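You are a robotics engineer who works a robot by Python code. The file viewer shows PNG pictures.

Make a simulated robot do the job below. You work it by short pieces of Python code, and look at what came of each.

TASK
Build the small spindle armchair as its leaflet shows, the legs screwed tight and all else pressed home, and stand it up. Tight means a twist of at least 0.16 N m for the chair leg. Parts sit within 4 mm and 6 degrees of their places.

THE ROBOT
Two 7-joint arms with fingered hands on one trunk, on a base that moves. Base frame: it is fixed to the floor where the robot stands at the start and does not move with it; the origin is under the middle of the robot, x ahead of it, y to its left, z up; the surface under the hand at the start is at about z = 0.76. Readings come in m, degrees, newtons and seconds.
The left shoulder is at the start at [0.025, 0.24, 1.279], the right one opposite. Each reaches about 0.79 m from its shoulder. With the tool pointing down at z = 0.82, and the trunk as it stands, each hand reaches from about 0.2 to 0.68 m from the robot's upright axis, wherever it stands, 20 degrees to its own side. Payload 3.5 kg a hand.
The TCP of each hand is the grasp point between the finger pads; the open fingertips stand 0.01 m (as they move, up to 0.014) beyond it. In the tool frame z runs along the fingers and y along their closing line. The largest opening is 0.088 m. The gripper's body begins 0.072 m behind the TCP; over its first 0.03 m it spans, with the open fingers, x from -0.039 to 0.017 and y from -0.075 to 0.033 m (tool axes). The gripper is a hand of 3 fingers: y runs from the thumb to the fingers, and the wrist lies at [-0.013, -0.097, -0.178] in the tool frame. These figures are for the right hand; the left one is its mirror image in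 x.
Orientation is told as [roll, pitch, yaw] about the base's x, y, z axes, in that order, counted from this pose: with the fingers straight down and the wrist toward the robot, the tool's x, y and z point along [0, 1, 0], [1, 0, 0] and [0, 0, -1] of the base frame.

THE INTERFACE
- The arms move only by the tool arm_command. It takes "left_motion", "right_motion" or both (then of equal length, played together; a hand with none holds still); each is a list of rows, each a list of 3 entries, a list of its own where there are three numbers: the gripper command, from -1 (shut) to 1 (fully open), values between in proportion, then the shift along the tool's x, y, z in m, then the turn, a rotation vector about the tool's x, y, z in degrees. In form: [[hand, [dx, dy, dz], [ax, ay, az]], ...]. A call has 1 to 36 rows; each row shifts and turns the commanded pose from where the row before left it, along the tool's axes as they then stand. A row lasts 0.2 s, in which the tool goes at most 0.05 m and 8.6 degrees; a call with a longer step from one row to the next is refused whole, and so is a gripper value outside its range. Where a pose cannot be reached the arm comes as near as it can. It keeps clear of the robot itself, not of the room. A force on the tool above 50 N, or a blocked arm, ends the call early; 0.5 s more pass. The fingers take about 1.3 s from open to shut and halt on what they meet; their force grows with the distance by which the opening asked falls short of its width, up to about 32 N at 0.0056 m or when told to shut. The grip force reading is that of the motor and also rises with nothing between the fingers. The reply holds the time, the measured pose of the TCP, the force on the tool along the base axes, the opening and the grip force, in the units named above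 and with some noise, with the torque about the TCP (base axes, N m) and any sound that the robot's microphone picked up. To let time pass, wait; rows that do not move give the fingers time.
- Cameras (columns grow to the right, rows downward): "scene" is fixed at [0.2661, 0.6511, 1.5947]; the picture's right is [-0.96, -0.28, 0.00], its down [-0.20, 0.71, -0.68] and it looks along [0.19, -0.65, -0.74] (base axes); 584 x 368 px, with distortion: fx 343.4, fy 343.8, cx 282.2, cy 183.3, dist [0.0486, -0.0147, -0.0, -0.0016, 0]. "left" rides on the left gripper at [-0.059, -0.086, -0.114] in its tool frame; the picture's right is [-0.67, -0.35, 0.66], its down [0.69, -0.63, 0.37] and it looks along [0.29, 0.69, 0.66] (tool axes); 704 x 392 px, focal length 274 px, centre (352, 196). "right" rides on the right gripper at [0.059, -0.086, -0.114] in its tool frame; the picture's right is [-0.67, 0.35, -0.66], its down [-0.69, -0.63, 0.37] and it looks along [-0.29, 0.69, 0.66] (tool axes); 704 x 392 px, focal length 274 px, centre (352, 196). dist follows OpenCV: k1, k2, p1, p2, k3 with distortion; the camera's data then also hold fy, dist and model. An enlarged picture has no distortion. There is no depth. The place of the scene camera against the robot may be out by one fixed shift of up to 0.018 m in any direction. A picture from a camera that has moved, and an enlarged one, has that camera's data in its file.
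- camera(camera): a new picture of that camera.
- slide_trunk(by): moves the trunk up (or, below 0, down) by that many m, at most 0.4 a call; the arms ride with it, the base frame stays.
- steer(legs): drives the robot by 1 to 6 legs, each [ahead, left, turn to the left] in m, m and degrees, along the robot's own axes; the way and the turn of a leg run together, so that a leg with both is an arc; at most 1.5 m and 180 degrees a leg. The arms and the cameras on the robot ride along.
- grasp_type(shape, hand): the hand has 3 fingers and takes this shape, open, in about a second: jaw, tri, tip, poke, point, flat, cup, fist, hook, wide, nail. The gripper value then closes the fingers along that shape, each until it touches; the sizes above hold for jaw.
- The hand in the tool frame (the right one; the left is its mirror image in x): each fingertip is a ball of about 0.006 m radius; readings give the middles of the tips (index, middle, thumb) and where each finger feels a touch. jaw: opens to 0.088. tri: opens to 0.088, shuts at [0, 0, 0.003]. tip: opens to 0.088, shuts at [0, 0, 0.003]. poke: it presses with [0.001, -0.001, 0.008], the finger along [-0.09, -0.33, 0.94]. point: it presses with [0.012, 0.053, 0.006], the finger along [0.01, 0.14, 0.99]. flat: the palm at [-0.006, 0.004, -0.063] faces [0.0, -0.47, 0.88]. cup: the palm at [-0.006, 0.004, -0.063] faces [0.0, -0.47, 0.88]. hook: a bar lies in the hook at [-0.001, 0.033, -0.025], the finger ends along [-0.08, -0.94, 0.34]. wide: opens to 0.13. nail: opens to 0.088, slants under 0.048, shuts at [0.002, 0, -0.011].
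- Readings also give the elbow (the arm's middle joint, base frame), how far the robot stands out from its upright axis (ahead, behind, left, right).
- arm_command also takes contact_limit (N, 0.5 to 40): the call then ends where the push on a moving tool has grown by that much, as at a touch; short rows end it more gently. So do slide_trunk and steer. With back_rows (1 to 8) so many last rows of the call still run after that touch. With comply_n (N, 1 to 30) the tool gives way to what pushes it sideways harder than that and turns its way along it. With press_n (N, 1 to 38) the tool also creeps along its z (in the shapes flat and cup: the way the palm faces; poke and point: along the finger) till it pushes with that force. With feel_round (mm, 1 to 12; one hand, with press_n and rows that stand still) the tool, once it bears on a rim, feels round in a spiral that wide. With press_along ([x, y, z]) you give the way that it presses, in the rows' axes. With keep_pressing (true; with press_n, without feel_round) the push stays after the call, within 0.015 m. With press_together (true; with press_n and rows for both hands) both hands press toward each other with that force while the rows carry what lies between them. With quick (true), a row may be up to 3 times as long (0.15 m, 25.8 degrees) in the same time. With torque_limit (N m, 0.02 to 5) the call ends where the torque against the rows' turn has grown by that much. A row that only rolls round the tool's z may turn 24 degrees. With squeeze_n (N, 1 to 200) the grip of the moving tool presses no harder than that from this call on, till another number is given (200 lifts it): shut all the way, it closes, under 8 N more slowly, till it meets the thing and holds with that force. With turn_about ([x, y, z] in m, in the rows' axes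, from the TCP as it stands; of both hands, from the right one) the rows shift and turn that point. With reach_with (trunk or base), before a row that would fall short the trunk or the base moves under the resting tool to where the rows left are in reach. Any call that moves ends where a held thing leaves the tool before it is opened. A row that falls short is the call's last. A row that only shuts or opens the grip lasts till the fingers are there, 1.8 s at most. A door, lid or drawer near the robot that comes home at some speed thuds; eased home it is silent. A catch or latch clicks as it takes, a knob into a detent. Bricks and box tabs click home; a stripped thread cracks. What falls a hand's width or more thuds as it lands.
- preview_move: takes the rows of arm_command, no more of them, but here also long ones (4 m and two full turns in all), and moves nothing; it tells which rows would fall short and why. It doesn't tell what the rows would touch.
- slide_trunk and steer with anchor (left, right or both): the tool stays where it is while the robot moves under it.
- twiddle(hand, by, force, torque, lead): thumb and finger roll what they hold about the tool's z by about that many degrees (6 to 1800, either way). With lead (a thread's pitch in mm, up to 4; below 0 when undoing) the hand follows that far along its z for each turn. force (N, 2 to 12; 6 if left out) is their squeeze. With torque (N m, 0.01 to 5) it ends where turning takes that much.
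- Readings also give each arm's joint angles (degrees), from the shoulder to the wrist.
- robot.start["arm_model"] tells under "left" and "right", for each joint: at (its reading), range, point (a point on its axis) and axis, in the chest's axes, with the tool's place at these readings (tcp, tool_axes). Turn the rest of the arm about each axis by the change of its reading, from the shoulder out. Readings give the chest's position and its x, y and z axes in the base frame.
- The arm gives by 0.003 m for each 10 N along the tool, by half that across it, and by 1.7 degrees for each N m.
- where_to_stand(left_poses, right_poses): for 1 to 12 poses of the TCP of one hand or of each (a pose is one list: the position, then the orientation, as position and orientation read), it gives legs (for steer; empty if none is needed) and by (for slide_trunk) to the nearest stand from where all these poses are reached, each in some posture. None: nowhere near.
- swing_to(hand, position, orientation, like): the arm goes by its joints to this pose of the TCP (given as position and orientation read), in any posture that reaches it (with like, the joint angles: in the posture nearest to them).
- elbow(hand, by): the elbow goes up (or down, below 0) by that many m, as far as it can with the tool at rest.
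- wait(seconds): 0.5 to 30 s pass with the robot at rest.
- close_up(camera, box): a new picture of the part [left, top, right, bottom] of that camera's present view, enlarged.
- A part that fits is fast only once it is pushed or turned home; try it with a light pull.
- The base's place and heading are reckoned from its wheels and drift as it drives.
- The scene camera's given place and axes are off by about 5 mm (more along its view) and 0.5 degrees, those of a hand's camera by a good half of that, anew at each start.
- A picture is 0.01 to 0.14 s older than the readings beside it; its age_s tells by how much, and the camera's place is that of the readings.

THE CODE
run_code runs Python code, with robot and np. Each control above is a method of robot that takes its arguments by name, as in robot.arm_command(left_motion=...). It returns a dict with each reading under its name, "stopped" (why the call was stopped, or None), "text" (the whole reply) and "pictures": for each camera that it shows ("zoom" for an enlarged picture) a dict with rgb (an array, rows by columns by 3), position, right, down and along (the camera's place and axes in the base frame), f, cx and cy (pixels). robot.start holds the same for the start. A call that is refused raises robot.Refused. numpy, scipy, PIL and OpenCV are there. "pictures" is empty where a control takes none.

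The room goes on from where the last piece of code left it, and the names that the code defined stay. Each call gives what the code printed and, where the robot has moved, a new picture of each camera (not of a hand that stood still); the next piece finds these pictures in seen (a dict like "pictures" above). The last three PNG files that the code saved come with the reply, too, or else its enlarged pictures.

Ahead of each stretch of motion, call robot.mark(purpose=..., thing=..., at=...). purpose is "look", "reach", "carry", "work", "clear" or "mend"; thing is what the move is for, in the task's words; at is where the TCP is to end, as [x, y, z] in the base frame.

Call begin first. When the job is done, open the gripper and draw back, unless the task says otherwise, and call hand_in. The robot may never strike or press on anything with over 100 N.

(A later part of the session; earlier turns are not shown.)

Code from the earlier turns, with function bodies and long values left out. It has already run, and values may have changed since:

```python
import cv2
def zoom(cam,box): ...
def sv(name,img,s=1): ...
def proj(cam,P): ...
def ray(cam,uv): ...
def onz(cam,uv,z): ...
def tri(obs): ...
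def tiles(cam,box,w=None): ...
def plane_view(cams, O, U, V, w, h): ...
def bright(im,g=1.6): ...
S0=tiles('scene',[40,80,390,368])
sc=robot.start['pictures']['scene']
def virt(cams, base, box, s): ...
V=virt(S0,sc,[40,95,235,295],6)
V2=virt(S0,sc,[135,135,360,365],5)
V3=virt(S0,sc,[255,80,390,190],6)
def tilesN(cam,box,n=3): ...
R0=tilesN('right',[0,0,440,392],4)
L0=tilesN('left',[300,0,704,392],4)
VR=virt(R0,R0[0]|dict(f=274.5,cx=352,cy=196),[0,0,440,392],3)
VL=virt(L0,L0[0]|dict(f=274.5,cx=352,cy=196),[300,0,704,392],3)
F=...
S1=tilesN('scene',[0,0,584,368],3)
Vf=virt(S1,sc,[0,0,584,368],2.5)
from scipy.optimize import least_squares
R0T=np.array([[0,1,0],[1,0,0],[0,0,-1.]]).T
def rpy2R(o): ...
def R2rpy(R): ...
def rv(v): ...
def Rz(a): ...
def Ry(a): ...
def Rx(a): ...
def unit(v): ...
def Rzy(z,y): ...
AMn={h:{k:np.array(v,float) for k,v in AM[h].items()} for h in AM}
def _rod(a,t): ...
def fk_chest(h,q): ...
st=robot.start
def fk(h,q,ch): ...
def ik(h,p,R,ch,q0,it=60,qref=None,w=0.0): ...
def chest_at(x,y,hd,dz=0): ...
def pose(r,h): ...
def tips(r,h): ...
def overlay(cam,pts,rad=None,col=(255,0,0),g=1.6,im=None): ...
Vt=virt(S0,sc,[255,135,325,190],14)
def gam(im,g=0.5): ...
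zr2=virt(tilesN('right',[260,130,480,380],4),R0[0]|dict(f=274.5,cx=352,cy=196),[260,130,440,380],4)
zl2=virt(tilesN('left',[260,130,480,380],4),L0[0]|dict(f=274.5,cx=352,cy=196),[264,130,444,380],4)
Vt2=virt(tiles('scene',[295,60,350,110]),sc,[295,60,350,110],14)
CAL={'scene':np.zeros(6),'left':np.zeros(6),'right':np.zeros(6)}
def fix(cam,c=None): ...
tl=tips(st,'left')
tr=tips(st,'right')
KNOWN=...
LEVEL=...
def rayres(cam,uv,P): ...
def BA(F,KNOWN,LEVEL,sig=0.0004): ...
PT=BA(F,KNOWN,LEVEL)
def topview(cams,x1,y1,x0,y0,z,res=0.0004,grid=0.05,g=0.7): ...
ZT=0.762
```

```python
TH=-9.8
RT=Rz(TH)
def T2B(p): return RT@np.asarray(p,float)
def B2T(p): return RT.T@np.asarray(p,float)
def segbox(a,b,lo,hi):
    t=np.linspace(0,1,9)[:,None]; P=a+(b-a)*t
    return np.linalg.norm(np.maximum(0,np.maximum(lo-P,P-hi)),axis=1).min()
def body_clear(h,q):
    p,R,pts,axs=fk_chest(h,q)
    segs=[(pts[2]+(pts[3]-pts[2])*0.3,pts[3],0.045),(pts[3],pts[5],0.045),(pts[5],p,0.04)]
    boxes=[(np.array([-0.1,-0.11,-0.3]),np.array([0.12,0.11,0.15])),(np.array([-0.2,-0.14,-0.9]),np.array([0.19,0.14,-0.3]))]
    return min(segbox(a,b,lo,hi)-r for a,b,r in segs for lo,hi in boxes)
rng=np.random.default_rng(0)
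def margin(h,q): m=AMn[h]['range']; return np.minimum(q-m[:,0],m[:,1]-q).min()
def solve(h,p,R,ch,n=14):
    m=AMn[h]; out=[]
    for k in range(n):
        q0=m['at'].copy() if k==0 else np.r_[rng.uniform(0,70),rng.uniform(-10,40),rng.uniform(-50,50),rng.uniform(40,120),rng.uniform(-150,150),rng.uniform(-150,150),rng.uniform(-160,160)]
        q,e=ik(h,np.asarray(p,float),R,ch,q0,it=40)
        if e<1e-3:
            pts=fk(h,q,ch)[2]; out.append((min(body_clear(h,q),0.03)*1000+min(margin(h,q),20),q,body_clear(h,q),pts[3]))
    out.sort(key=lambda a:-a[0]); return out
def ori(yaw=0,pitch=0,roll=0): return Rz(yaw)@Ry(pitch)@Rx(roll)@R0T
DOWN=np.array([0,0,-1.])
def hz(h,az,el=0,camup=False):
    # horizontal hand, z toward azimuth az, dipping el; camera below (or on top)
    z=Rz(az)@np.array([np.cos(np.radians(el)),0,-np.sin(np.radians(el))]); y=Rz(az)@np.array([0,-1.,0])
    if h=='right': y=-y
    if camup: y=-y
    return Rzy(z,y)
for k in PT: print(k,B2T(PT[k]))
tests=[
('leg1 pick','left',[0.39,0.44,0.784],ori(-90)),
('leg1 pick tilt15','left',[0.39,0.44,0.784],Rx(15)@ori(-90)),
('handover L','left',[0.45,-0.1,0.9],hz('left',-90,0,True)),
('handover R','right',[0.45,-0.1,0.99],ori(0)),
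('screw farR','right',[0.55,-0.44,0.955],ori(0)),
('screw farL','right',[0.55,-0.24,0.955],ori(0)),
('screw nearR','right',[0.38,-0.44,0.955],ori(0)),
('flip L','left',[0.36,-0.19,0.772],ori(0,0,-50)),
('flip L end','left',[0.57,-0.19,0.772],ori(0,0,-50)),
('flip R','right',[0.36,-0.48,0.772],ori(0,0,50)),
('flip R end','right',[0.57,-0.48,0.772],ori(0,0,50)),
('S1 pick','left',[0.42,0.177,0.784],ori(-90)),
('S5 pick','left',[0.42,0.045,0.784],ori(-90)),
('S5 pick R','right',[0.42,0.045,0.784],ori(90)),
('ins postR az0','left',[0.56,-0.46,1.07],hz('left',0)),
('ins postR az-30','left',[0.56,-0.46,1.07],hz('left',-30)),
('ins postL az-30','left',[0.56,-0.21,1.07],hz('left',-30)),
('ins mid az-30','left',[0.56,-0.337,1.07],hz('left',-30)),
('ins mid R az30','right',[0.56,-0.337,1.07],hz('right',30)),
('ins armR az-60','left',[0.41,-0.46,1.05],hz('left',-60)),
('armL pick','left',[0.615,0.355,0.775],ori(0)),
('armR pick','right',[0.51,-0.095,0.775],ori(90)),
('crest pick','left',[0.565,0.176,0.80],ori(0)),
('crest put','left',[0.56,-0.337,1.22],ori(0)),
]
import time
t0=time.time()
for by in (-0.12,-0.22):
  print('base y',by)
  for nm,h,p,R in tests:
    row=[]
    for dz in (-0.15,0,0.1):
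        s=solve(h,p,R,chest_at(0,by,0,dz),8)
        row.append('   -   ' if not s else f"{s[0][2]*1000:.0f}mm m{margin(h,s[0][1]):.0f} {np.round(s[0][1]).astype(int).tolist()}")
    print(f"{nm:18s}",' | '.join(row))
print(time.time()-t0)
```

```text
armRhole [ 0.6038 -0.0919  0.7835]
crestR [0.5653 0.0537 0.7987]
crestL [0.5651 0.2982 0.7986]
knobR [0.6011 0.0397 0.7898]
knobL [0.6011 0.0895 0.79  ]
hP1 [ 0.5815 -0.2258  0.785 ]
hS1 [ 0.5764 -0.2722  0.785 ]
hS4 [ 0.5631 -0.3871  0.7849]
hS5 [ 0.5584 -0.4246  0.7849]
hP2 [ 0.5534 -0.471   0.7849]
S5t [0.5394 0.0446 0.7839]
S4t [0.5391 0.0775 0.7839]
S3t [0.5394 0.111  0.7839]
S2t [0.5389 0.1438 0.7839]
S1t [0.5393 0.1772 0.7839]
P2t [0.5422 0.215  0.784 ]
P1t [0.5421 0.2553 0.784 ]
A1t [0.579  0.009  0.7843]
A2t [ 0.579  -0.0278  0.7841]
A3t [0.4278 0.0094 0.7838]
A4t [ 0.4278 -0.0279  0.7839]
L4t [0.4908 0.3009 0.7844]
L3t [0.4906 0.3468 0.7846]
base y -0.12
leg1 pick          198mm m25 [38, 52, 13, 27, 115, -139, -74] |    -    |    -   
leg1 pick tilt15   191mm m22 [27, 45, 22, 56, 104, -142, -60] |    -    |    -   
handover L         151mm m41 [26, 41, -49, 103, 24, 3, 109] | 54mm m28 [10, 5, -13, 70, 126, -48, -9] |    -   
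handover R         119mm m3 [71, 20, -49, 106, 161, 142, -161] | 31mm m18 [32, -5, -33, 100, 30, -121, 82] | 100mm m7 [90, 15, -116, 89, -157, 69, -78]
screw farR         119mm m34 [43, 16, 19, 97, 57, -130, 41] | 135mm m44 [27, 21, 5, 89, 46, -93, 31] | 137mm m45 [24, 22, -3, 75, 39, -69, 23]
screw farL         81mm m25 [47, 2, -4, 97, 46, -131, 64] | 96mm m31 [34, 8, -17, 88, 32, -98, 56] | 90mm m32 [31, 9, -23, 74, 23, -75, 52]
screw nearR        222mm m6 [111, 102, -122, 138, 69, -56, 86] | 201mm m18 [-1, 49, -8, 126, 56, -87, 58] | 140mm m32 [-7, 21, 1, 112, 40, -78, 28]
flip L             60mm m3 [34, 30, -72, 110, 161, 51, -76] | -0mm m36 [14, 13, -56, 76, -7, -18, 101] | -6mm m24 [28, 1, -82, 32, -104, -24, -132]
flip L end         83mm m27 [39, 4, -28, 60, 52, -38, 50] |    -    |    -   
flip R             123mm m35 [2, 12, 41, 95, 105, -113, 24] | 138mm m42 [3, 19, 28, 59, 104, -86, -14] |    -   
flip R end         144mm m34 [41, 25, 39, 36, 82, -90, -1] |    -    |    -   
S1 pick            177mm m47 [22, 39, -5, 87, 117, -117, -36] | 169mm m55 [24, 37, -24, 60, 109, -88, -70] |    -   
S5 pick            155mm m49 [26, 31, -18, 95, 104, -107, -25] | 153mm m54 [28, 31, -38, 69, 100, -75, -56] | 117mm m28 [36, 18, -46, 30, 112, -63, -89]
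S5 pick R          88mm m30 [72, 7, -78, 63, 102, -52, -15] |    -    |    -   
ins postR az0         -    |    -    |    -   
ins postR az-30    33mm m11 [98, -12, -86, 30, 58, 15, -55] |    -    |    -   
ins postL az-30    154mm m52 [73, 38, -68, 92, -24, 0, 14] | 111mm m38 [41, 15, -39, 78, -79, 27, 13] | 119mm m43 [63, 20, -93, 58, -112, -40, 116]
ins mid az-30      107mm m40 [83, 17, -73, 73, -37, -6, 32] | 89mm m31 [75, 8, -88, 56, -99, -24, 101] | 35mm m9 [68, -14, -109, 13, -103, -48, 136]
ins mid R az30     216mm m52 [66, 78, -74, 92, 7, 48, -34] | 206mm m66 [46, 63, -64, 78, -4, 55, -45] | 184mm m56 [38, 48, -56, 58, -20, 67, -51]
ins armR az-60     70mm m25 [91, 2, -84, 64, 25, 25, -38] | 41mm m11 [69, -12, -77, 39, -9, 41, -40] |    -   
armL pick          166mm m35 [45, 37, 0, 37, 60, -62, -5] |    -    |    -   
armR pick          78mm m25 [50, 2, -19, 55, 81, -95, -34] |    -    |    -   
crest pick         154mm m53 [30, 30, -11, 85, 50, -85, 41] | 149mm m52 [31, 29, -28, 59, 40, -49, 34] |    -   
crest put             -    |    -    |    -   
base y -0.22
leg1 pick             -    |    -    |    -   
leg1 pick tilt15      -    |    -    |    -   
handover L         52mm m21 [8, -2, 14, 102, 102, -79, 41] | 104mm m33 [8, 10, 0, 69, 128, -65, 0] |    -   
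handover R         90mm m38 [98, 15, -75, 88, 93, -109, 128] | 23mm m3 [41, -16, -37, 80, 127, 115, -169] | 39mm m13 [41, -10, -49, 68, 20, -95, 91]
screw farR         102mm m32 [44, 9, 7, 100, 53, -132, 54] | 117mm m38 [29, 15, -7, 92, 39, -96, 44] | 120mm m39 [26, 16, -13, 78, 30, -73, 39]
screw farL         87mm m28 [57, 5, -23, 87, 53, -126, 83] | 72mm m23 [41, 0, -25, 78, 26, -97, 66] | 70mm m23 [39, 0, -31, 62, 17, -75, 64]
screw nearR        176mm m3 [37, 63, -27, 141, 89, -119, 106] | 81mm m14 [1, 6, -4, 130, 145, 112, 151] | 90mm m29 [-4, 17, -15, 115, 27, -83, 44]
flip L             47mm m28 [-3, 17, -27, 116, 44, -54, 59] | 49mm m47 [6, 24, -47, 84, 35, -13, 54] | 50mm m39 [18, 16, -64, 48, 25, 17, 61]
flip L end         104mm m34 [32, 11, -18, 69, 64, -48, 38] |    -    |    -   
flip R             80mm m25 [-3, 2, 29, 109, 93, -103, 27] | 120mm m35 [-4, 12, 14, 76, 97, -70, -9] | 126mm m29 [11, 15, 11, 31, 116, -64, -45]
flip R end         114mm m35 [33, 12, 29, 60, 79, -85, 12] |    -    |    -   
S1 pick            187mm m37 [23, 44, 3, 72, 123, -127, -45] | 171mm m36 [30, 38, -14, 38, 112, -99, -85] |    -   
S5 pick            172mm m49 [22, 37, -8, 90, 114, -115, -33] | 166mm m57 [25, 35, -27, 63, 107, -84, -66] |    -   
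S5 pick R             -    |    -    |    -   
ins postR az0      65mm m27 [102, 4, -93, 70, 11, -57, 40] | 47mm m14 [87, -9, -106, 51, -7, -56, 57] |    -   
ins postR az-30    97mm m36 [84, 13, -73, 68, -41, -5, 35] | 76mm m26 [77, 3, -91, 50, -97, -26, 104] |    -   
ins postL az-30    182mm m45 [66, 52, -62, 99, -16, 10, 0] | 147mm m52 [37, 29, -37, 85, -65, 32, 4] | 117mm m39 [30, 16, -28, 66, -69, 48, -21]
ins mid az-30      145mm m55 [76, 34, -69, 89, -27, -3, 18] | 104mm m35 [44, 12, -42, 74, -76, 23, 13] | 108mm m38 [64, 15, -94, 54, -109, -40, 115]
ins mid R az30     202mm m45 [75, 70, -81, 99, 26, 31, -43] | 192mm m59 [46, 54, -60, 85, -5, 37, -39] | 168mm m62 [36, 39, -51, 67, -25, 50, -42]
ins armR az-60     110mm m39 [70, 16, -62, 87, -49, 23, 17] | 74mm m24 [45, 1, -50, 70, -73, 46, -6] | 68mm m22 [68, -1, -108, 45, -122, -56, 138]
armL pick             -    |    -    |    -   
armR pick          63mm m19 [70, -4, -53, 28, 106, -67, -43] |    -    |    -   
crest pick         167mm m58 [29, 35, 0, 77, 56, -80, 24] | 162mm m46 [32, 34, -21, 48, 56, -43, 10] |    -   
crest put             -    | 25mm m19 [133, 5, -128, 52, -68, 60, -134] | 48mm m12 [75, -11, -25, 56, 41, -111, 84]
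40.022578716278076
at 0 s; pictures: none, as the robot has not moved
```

```python
def flipR(h,tilt=45,back=25):
    if h=='right': R=Rx(tilt)@ori(-90)
    else: R=Rx(-tilt)@ori(90)
    return Ry(-back)@R
for h in ('left','right'):
    R=flipR(h); f=np.array([0.09 if h=='left' else -0.09,-0.33,0.94]); w=np.array([0.013 if h=='left' else -0.013,-0.097,-0.178])
    print(h,'finger',R@f,'wrist',R@w)
tests=[]
for back in (25,45):
  for nm,x,z in (('start',0.365,0.773),('top',0.33,1.0),('end',0.565,0.773)):
    tests+= [(f'L {nm} {back}','left',[x,-0.19,z],flipR('left',45,back)),(f'R {nm} {back}','right',[x,-0.48,z],flipR('right',45,back))]
tests+=[('leg1 pick','left',[0.385,0.44,0.784],ori(-90)),('leg1 pick tilt15','left',[0.385,0.44,0.784],Rx(15)@ori(-90)),
('handover L','left',[0.48,-0.14,0.91],hz('left',-75,0,True)),('handover R','right',[0.48,-0.14,0.985],ori(30))]
for nm,h,p,R in tests:
    row=[]
    for dz in (-0.2,-0.1,0):
        s=solve(h,p,R,chest_at(0,-0.16,0,dz),8)
        row.append('   -   ' if not s else f"{s[0][2]*1000:.0f}mm m{margin(h,s[0][1]):.0f} {np.round(s[0][1]).astype(int).tolist()}")
    print(f"{nm:18s}",' | '.join(row))
```

```text
left finger [ 0.1007 -0.898  -0.429 ] wrist [-0.094   0.0573  0.1707]
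right finger [ 0.1007  0.898  -0.429 ] wrist [-0.094  -0.0573  0.1707]
L start 25         47mm m25 [24, 8, -47, 118, 139, 132, -82] | 79mm m17 [41, 24, -75, 106, 48, -96, -155] | 67mm m7 [84, -1, -140, 86, 42, -48, -103]
R start 25         229mm m18 [-1, 79, -20, 126, -141, 64, -65] | 221mm m15 [17, 78, -56, 114, 51, -42, 157] | 55mm m20 [-2, -3, 28, 94, 44, -85, 81]
L top 25           89mm m13 [81, 28, -50, 131, 130, -147, -105] | 92mm m4 [81, 33, -73, 133, -160, 116, -17] | 54mm m17 [26, 9, -50, 126, 67, -147, -149]
R top 25           239mm m9 [-12, 88, 36, 135, 125, -100, 161] | 232mm m8 [-54, 102, 44, 136, -115, 57, -60] | 129mm m10 [-3, 15, 25, 134, 91, -143, 142]
L end 25           59mm m17 [44, -6, -17, 72, 37, -103, 152] | 42mm m11 [39, -12, -9, 57, 18, -79, 137] |    -   
R end 25           86mm m24 [41, 1, 42, 82, 38, -117, 100] | 97mm m29 [33, 6, 33, 67, 36, -92, 91] | 113mm m35 [35, 12, 27, 38, 34, -63, 78]
L start 45         79mm m17 [52, 26, -84, 122, 147, 115, -29] | 20mm m17 [48, 23, -93, 106, 147, 97, -13] | -45mm m17 [-7, -6, -37, 83, -25, -47, 149]
R start 45         139mm m15 [-16, 20, 16, 129, 62, -84, 108] | 146mm m31 [-19, 24, 5, 113, 52, -56, 97] | 59mm m21 [-11, -2, 25, 92, 57, -57, 56]
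L top 45              -    | 40mm m6 [128, 18, -115, 138, -157, 84, 45] | 43mm m15 [98, 15, -116, 129, 63, -105, -88]
R top 45              -    |    -    | 183mm m7 [-26, 41, 11, 137, 60, -70, 123]
L end 45           26mm m16 [31, -7, -21, 82, 147, 80, -83] | 70mm m11 [36, 4, -43, 66, 12, -61, 161] | 47mm m12 [40, -9, -31, 28, -17, -29, 160]
R end 45           65mm m22 [29, -1, 38, 91, 42, -93, 85] | 79mm m26 [23, 3, 32, 75, 41, -69, 73] | 107mm m32 [26, 9, 27, 46, 48, -43, 54]
leg1 pick             -    |    -    |    -   
leg1 pick tilt15   218mm m37 [30, 64, -5, 48, 124, -127, -68] | 194mm m25 [36, 49, 16, 27, 86, -119, -91] |    -   
handover L         54mm m27 [10, 4, -14, 113, 51, -39, 71] | 58mm m35 [8, 12, -23, 97, 73, -16, 40] | 104mm m51 [26, 28, -62, 75, 59, 31, 56]
handover R         135mm m44 [75, 29, -45, 100, 90, -110, 79] | 60mm m18 [44, -5, -17, 100, 54, -126, 52] | 68mm m25 [36, 2, -28, 95, 44, -102, 44]
at 0 s; pictures: none, as the robot has not moved
```

```python
def brief(r,hs=('left','right')):
    print('t',r['clock'],'stopped:',r['stopped'],'| base',r['robot x, y, heading'],'trunk',r['trunk travel left (down, up)'])
    for h in hs:
        print(' ',h,'T',B2T(r[h+'_position']),'rpyT',np.round(R2rpy(RT.T@rpy2R(r[h+'_orientation'])),1),'F',np.round(B2T(r[h+'_wrist_force']),1),'M',np.round(B2T(r[h+'_torque']),2),'w',r[h+'_gripper_width'],'grip',r[h+'_finger_force'],'q',r[h+'_joint angles'])
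    known=set(robot.start.keys())
    for k in r:
        if k not in known: print('  +',k,r[k])
a=Rz(-4.9)@np.array([-0.004,-0.168,0])
robot.mark(purpose='reach',thing='seat',at=T2B([0.38,-0.385,1.045]).tolist())
r=robot.steer(legs=[[float(a[0]),float(a[1]),-9.6]])
print(r['text'])
r=robot.grasp_type(shape='poke',hand='left'); r=robot.grasp_type(shape='poke',hand='right'); brief(r); print(r['left_fingertips'],r['right_fingertips'])
```

```text
clock: 1.9
left_position: [0.3711, -0.1325, 1.0398]
left_orientation: [0.1, 0.1, -9.6]
left_wrist_force: [0.6, -0.3, 0.7]
left_torque: [-0.01, -0.03, 0.03]
left_gripper_width: 0.0874
left_finger_force: 0.0
left_shape: jaw
left_fingertips: [[-0.005, 0.0492, 0.0019], [0.0088, 0.05, 0.0034], [0.0005, -0.0495, 0.0011]]
left_joint angles: [19.8, -1.2, -20.9, 129.7, 48.0, -147.1, 79.7]
left_elbow: [0.1385, 0.0237, 0.9967]
right_position: [0.3092, -0.4447, 1.0448]
right_orientation: [0.0, 0.1, -9.6]
right_wrist_force: [-0.4, -0.9, 0.2]
right_torque: [0.01, 0.03, 0.0]
right_gripper_width: 0.0877
right_finger_force: 0.1
right_shape: jaw
right_fingertips: [[0.0048, 0.0492, 0.0011], [-0.0094, 0.0498, 0.0037], [0.0005, -0.0502, 0.002]]
right_joint angles: [15.1, -4.0, 3.9, 137.5, 55.9, -148.6, 57.4]
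right_elbow: [0.0455, -0.3983, 0.9914]
trunk travel left (down, up): [-0.353, 0.102]
robot x, y, heading: [-0.0333, -0.1704, -9.9]
stands out: [0.455, 0.248, 0.297, 0.304]
chest position: [-0.0526, -0.1653, 1.2783]
chest axes: [[0.9856, -0.1662, -0.0299], [0.1663, 0.9861, 0.0021], [0.0291, -0.007, 0.9996]]
t 5.2 stopped: None | base [-0.0333, -0.1701, -9.9] trunk [-0.353, 0.102]
  left T [ 0.388  -0.0648  1.0396] rpyT [0.  0.1 0.2] F [ 0.2  0.6 -0.6] M [ 0.01  0.01 -0.01] w 0.0 grip 0.0 q [19.8, -1.1, -20.9, 129.7, 48.0, -147.0, 79.7]
  right T [ 0.3813 -0.3834  1.0448] rpyT [-0.1  0.1  0.2] F [-0.3  0.4  0.2] M [0.   0.03 0.01] w 0.0002 grip 0.1 q [15.1, -4.0, 3.8, 137.5, 55.9, -148.5, 57.4]
[[-0.0017, 0.0006, 0.0028], [0.0083, -0.0032, -0.04], [-0.0052, -0.0026, -0.0337]] [[0.0027, 0.002, 0.0027], [-0.0072, -0.0024, -0.038], [0.0084, 0.0006, -0.0305]]
at 5 s; pictures: scene, right, left
```

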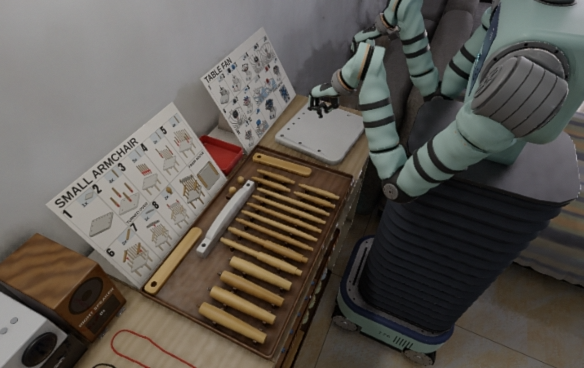

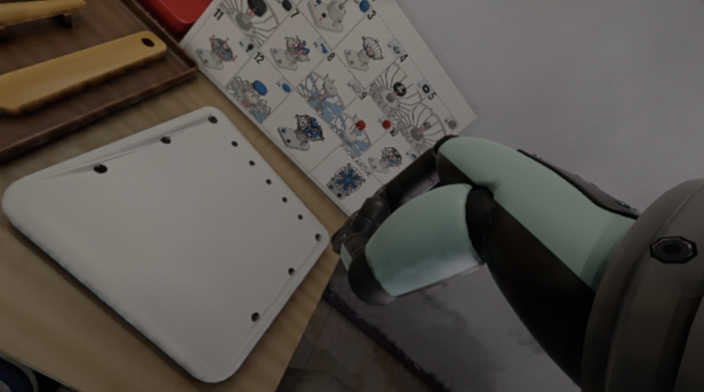

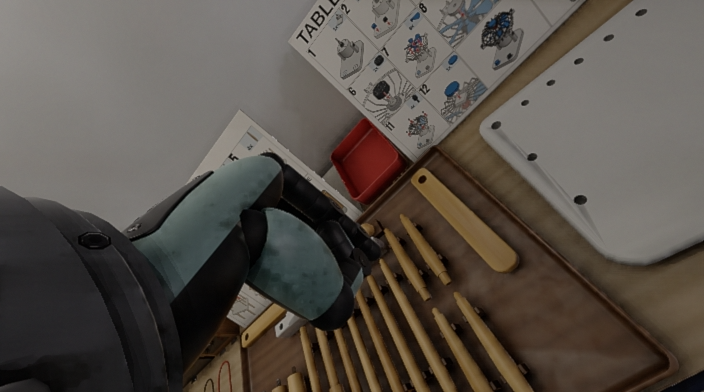

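```python
EP={0:np.zeros(3),1:np.zeros(3)}; EPC={0:np.zeros(3),1:np.array([-0.0333,-0.17,0])}; ep=1
for c in [V,V2,V3,Vt,Vt2,Vf,VR,zr2,VL,zl2]+S0+S1+R0+L0: c['ep']=0
def epW(e,x=None):
    x=EP[e] if x is None else x
    Rw=Rz(x[2]); tw=EPC[e]-Rw@EPC[e]+np.array([x[0],x[1],0]); return RT.T@Rw, RT.T@tw
def fix(cam,c=None,x=None):
    if cam.get('fixed'): return cam
    c=CAL[cam['name']] if c is None else c
    B=np.stack([cam['right'],cam['down'],cam['along']],1); u,s_,vt=np.linalg.svd(B); B=u@vt
    Rw,tw=epW(0) if cam['name']=='scene' else epW(cam['ep'],x)
    o=dict(cam); o['position']=Rw@(cam['position']+B@c[:3])+tw; o['right'],o['down'],o['along']=(Rw@B@rv(c[3:])).T; o['fixed']=True
    return o
def poseT(r,h):
    p,R=pose(r,h); Rw,tw=epW(ep); return Rw@p+tw, Rw@R
def toB(p):
    Rw,tw=epW(ep); return Rw.T@(np.asarray(p,float)-tw)
def tipsT(r,h):
    p,R=poseT(r,h); return p+np.array(r[h+'_fingertips'])@R.T
def mosaic(name,box,s,n=None):
    n=n or min(6,max(2,s))
    ts=tilesN(name,box,n); b=dict(ts[0]); b.update(dict(f=343.4,cx=282.2,cy=183.3) if name=='scene' else dict(f=274.5,cx=352,cy=196))
    v=virt(ts,b,box,s); v['name']=name; v['ep']=ep; return v
sA=mosaic('scene',[240,70,380,180],9); rA=mosaic('right',[0,10,360,392],3,4); lA=mosaic('left',[340,0,704,392],3,4)
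sv('a.png',gam(sA['rgb'],0.7)); sv('b.png',gam(rA['rgb'],0.6)); sv('c.png',gam(lA['rgb'],0.6))
```

```text
at 5 s; pictures: a.png, b.png, c.png
```

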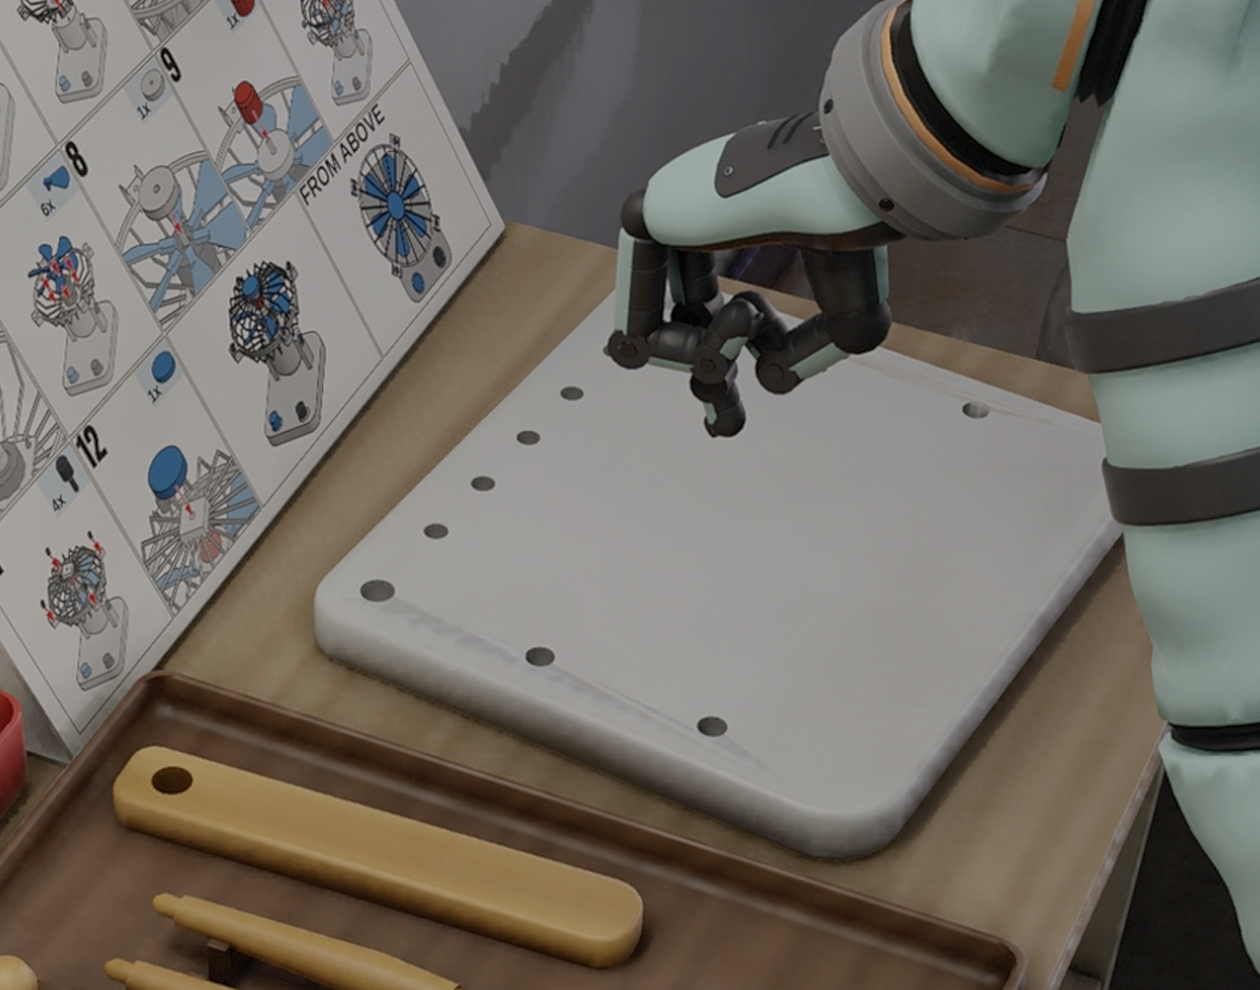

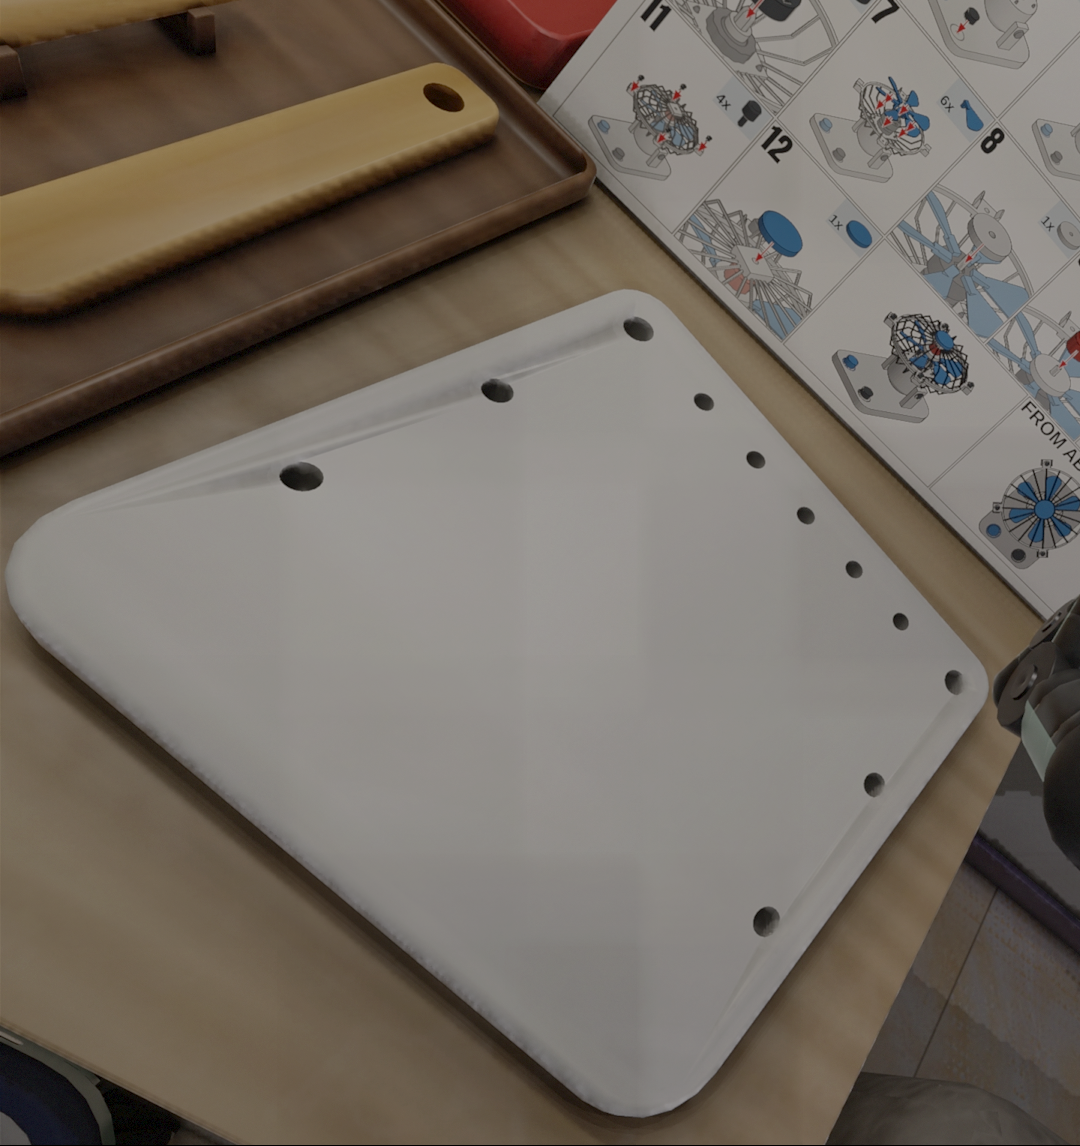

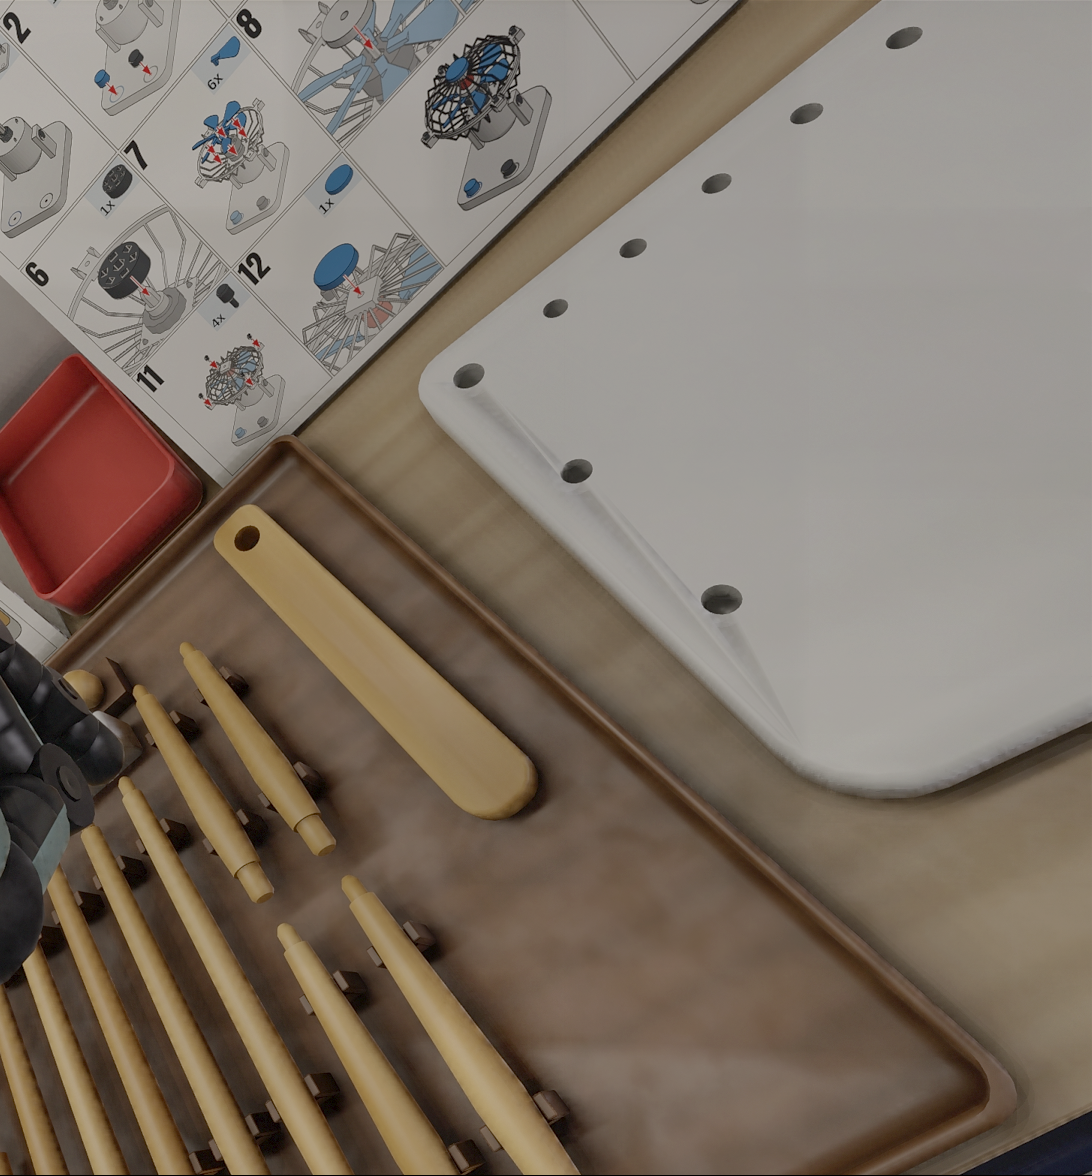

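```python
def addobs(cam,d):
    for k,u in d.items(): F.setdefault(k,[]).append((cam,u))
addobs(sA,dict(hP1=(377,590),hS1=(436,531),hS2=(483,483),hS3=(528,437),hS4=(571,393),hA1=(540,656),hA2=(712,726),hA4=(976,409),armRhole=(172,779),A2t=(153,902)))
addobs(rA,dict(hP1=(638,328),hS1=(704,402),hS2=(756,460),hS3=(806,515),hS4=(854,569),hS5=(901,621),hP2=(955,682),hA1=(497,390),hA2=(301,476),hA3=(874,784),hA4=(766,921),armRhole=(444,97)))
addobs(lA,dict(hP1=(469,376),hS1=(555,308),hS2=(633,248),hS3=(716,183),hS4=(806,113),hS5=(904,38),hA1=(576,471),hA2=(721,600),armRhole=(246,538),A2t=(183,643),A1t=(136,686),S5t=(123,777),A3t=(282,924),A4t=(346,876)))
addobs(VR,dict(hA1=(865,855),hA2=(731,980)))
hA3obs=F.pop('hA3')
KNOWN=[(c,u,B2T(p),s) for c,u,p,s in KNOWN]
LEVEL[0]=['hP1','hS1','hS2','hS3','hS4','hS5','hP2','hA1','hA2','hA4']
from scipy.sparse import lil_matrix
def BA(F,KNOWN,LEVEL,sig=0.0004,verbose=True):
    keys=list(F); names=['scene','left','right']; eps=[e for e in EP if e>0]
    views={}
    for k in keys:
        for c,u in F[k]:
            if c['name']!='scene': views.setdefault(c.get('vid',id(c)),len(views))
    nb=18+3*len(eps); nv=6*len(views)
    x0=np.r_[np.concatenate([CAL[n] for n in names]),np.concatenate([EP[e] for e in eps]),np.zeros(nv),np.concatenate([tri([(fix(c),u) for c,u in F[k]])[0] for k in keys])]
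    def res(x):
        cal={n:x[6*i:6*i+6] for i,n in enumerate(names)}; E={0:np.zeros(3)}|{e:x[18+3*i:21+3*i] for i,e in enumerate(eps)}
        dv=x[nb:nb+nv].reshape(-1,6)
        P={k:x[nb+nv+3*i:nb+nv+3+3*i] for i,k in enumerate(keys)}
        cache={}
        def fc(c):
            if id(c) not in cache:
                vi=views.get(c.get('vid',id(c)))
                cache[id(c)]=fix(c,cal[c['name']]+(dv[vi] if vi is not None else 0),E[c['ep']])
            return cache[id(c)]
        r=[cal['scene']/np.array([.012,.012,.014,.5,.5,.5]),cal['left']/np.array([.003,.003,.004,.3,.3,.3]),cal['right']/np.array([.003,.003,.004,.3,.3,.3])]
        r+=[E[e]/np.array([.005,.005,.5]) for e in eps]; r.append((dv/np.array([.0005,.0005,.0005,.08,.08,.08])).ravel())
        for k in keys:
            for c,u in F[k]: r.append(rayres(fc(c),u,P[k])/(sig*(1.3 if c['name']=='scene' else 1)))
        for c,u,p,s in KNOWN: r.append(rayres(fc(c),u,p)/s)
        for g in LEVEL:
            z=np.array([P[k][2] for k in g if k in P])
            if len(z): r.append((z-z.mean())/0.0005)
        return np.concatenate(r)
    s=least_squares(res,x0,loss='soft_l1',x_scale=np.r_[np.tile([.001]*3+[.1]*3,3),np.tile([.001,.001,.1],len(eps)),np.tile([.001]*3+[.1]*3,len(views)),np.full(3*len(keys),.001)],max_nfev=12)
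    cov=np.linalg.inv(s.jac.T@s.jac); sd=np.sqrt(np.diag(cov))
    for i,n in enumerate(names): CAL[n]=s.x[6*i:6*i+6]; print(n,CAL[n],'sd',sd[6*i:6*i+6])
    for i,e in enumerate(eps): EP[e]=s.x[18+3*i:21+3*i]; print('epoch',e,EP[e],'sd',sd[18+3*i:21+3*i])
    if verbose: print('view offsets',s.x[nb:nb+nv].reshape(-1,6))
    print('rms',np.sqrt(np.mean(s.fun**2)))
    return {k:s.x[nb+nv+3*i:nb+nv+3+3*i] for i,k in enumerate(keys)}
t0=time.time(); PT=BA(F,KNOWN,LEVEL); print(time.time()-t0)
for k in PT: print(k,PT[k],tri([(fix(c),u) for c,u in F[k]])[1])
zs=PT['hP1'][2]
sv('a.png',np.hstack([topview([sA],0.66,-0.13,0.25,-0.56,zs,0.0006),topview([rA],0.66,-0.13,0.25,-0.56,zs,0.0006,g=0.55)]))
```

```text
scene [ 0.0024 -0.0128  0.0141  0.2673  0.4928  0.2673] sd [0.003  0.0024 0.0052 0.1419 0.1929 0.1682]
left [-0.0035 -0.0058 -0.0014 -0.0326  0.2522 -0.071 ] sd [0.001  0.0009 0.0012 0.1906 0.2088 0.1513]
right [-0.0012 -0.      0.0047 -0.4184 -0.0439 -0.0966] sd [0.0008 0.0009 0.0011 0.2234 0.1751 0.131 ]
epoch 1 [-0.0007 -0.0001  0.0069] sd [0.0011 0.0015 0.1106]
view offsets [[ 0.     -0.0001 -0.     -0.0171  0.0173 -0.0207]
 [-0.0001 -0.0002 -0.0003 -0.012  -0.0344  0.0211]
 [-0.      0.      0.0001  0.0024 -0.0203  0.0116]
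 [ 0.0001  0.0001  0.0001  0.0081  0.0542 -0.0312]]
rms 0.5439328862639746
8.603775978088379
armRhole [ 0.6044 -0.0921  0.7832] [0.0007 0.0008 0.0008 0.0001 0.0004 0.0004]
crestR [0.5649 0.0536 0.7995] [0.0002 0.0003 0.0002]
crestL [0.5648 0.2972 0.7993] [0.0004 0.0004]
knobR [0.6006 0.0396 0.7907] [0.0007 0.0006 0.0004]
knobL [0.6005 0.0893 0.791 ] [0.0003 0.0004 0.0006]
hP1 [ 0.5805 -0.2253  0.7866] [0.0004 0.0006 0.0003 0.0002 0.0003]
hS1 [ 0.5753 -0.2714  0.7864] [0.0002 0.0003 0.0002 0.0003 0.0003]
hS4 [ 0.562  -0.3849  0.7866] [0.0003 0.0002 0.0001 0.0002 0.0004]
hS5 [ 0.5575 -0.4227  0.7865] [0.0003 0.0002 0.0005 0.0003]
hP2 [ 0.5523 -0.4687  0.7866] [0.0003 0.0004 0.0001]
S5t [0.5391 0.0446 0.7849] [0.0009 0.0004 0.0001 0.0006]
S4t [0.5387 0.0773 0.7849] [0.0003 0.0002 0.0001]
S3t [0.5389 0.1107 0.7849] [0.0005 0.0003 0.0003]
S2t [0.5385 0.1435 0.7849] [0.0003 0.0005 0.0005]
S1t [0.5388 0.1767 0.7849] [0.0002 0.0003 0.0004]
P2t [0.5417 0.2144 0.785 ] [0.0003 0.0003 0.0005]
P1t [0.5418 0.2545 0.7849] [0. 0.]
A1t [0.5782 0.0091 0.7857] [0.0005 0.0004 0.0003 0.0007]
A2t [ 0.5784 -0.0277  0.7853] [0.0005 0.0004 0.0002 0.0002 0.0006]
A3t [0.4278 0.0095 0.7848] [0.0002 0.0004 0.0001 0.0005]
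A4t [ 0.4278 -0.0277  0.7849] [0.0003 0.0005 0.0006 0.0005]
L4t [0.4908 0.2999 0.785 ] [0.0002 0.0002]
L3t [0.4907 0.3456 0.7851] [0.0005 0.0005]
hS2 [ 0.5707 -0.3094  0.7865] [0.0002 0.0002 0.0004]
hS3 [ 0.5664 -0.3471  0.7866] [0.0002 0.0002 0.0003]
hA1 [ 0.504  -0.2164  0.7866] [0.0001 0.0001 0.0001 0.0001]
hA2 [ 0.4263 -0.2071  0.7865] [0.0003 0.0002 0.0001 0.0003]
hA4 [ 0.3977 -0.4503  0.7866] [0.0001 0.0001]
at 5 s; pictures: a.png
```

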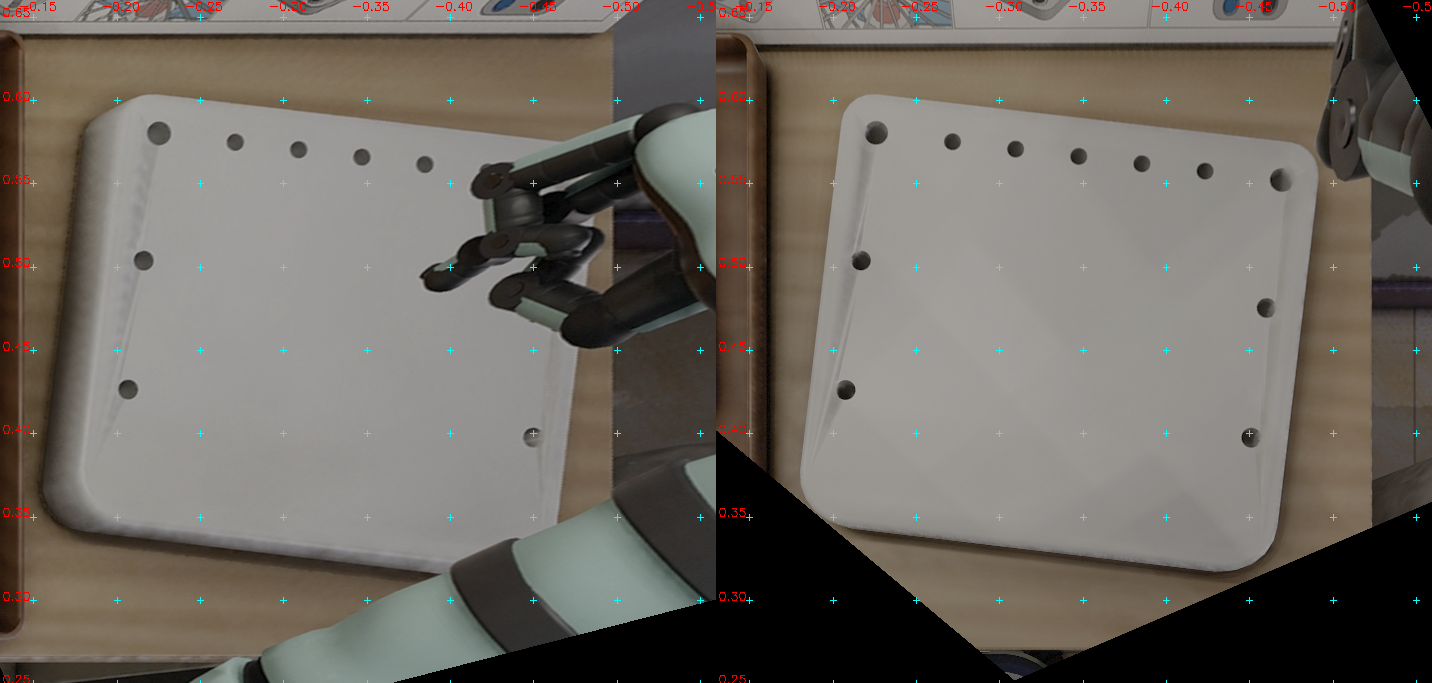

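```python
sB=mosaic('scene',[330,0,500,200],5); rB=mosaic('right',[200,240,520,392],4)
sv('a.png',gam(sB['rgb'],0.45)); sv('b.png',gam(rB['rgb'],0.4))
print(fix(sB)['position'],fix(rB)['position'])
```

```text
[0.1575 0.6687 1.593 ] [ 0.2974 -0.326   1.1572]
at 5 s; pictures: a.png, b.png
```

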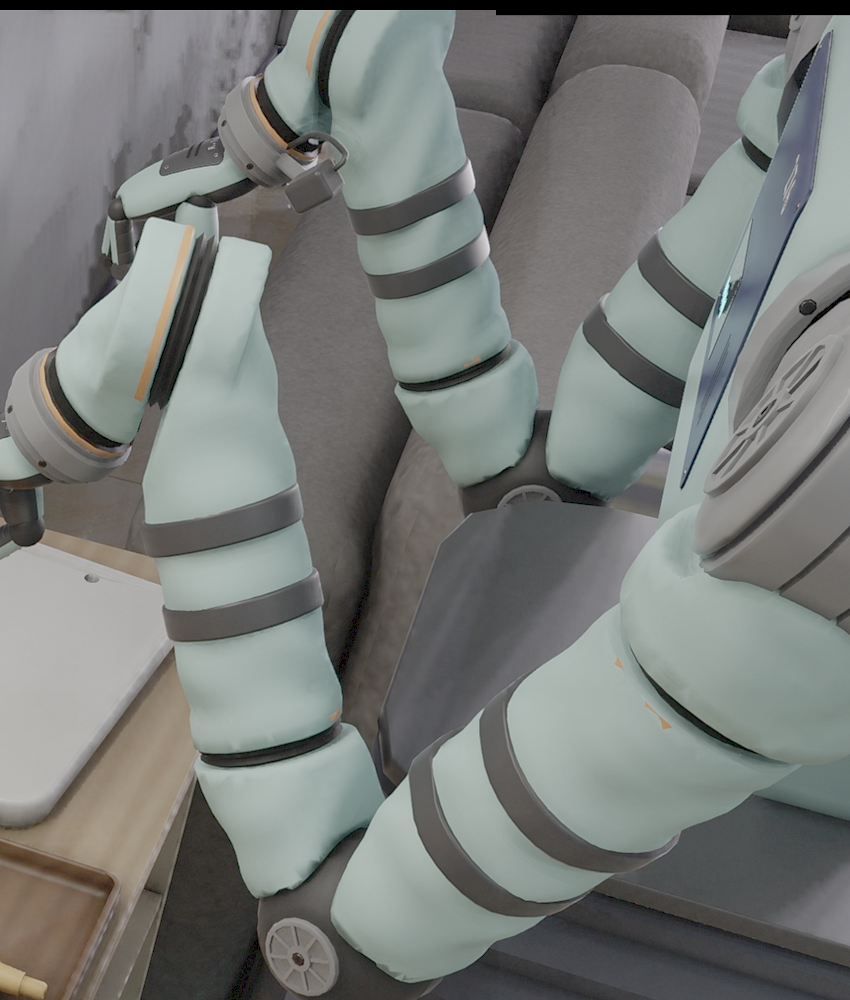

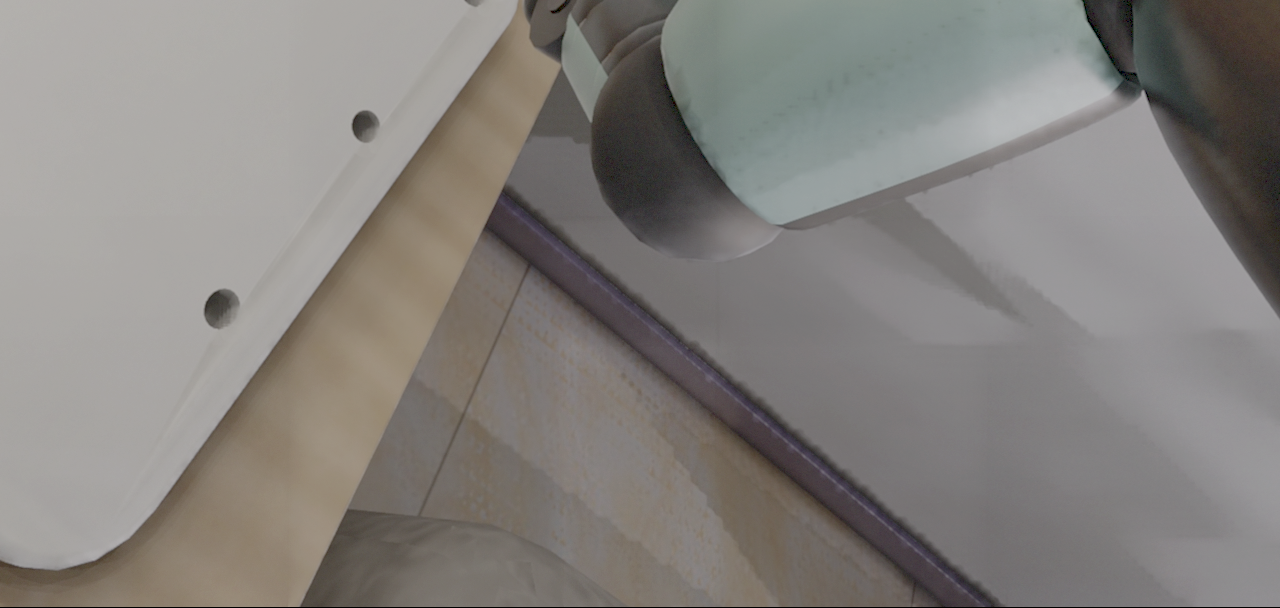

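```python
for a in [(130,540),(143,510),(150,490)]:
    for b in [(430,516),(520,540),(610,600)]:
        print(a,b,*tri([(fix(sB),a),(fix(rB),b)]))
for z in (0.3,0.5,0.6,0.7,0.8): print(z,onz(fix(sB),(350,640),z),onz(fix(sB),(420,430),z),onz(fix(sB),(245,975),z),onz(fix(sB),(620,70),z))
```

```text
(130, 540) (430, 516) [ 0.3976 -0.5831  0.7376] [0.0023 0.0023]
(130, 540) (520, 540) [ 0.4183 -0.6652  0.6825] [0.0026 0.0026]
(130, 540) (610, 600) [ 0.4457 -0.807   0.5855] [0.0025 0.0025]
(143, 510) (430, 516) [ 0.3853 -0.5505  0.7908] [0.0024 0.0024]
(143, 510) (520, 540) [ 0.4026 -0.6199  0.7459] [0.0018 0.0018]
(143, 510) (610, 600) [ 0.4245 -0.737   0.6689] [0.0017 0.0017]
(150, 490) (430, 516) [ 0.3785 -0.5309  0.823 ] [0.0031 0.0031]
(150, 490) (520, 540) [ 0.3939 -0.593   0.7837] [0.0007 0.0007]
(150, 490) (610, 600) [ 0.4129 -0.6963  0.7174] [0.0005 0.0005]
0.3 [ 0.2219 -1.1391  0.3   ] [ 0.2364 -1.6551  0.3   ] [ 0.1995 -0.5548  0.3   ] [ 0.1376 -3.1127  0.3   ]
0.5 [ 0.212  -0.8595  0.5   ] [ 0.2242 -1.2957  0.5   ] [ 0.193  -0.3655  0.5   ] [ 0.1407 -2.5278  0.5   ]
0.6 [ 0.207  -0.7197  0.6   ] [ 0.2181 -1.116   0.6   ] [ 0.1898 -0.2709  0.6   ] [ 0.1422 -2.2353  0.6   ]
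0.7 [ 0.202  -0.5798  0.7   ] [ 0.212  -0.9362  0.7   ] [ 0.1865 -0.1763  0.7   ] [ 0.1438 -1.9429  0.7   ]
0.8 [ 0.197 -0.44   0.8  ] [ 0.2059 -0.7565  0.8   ] [ 0.1833 -0.0817  0.8   ] [ 0.1453 -1.6504  0.8   ]
at 5 s; pictures: none, as the robot has not moved
```

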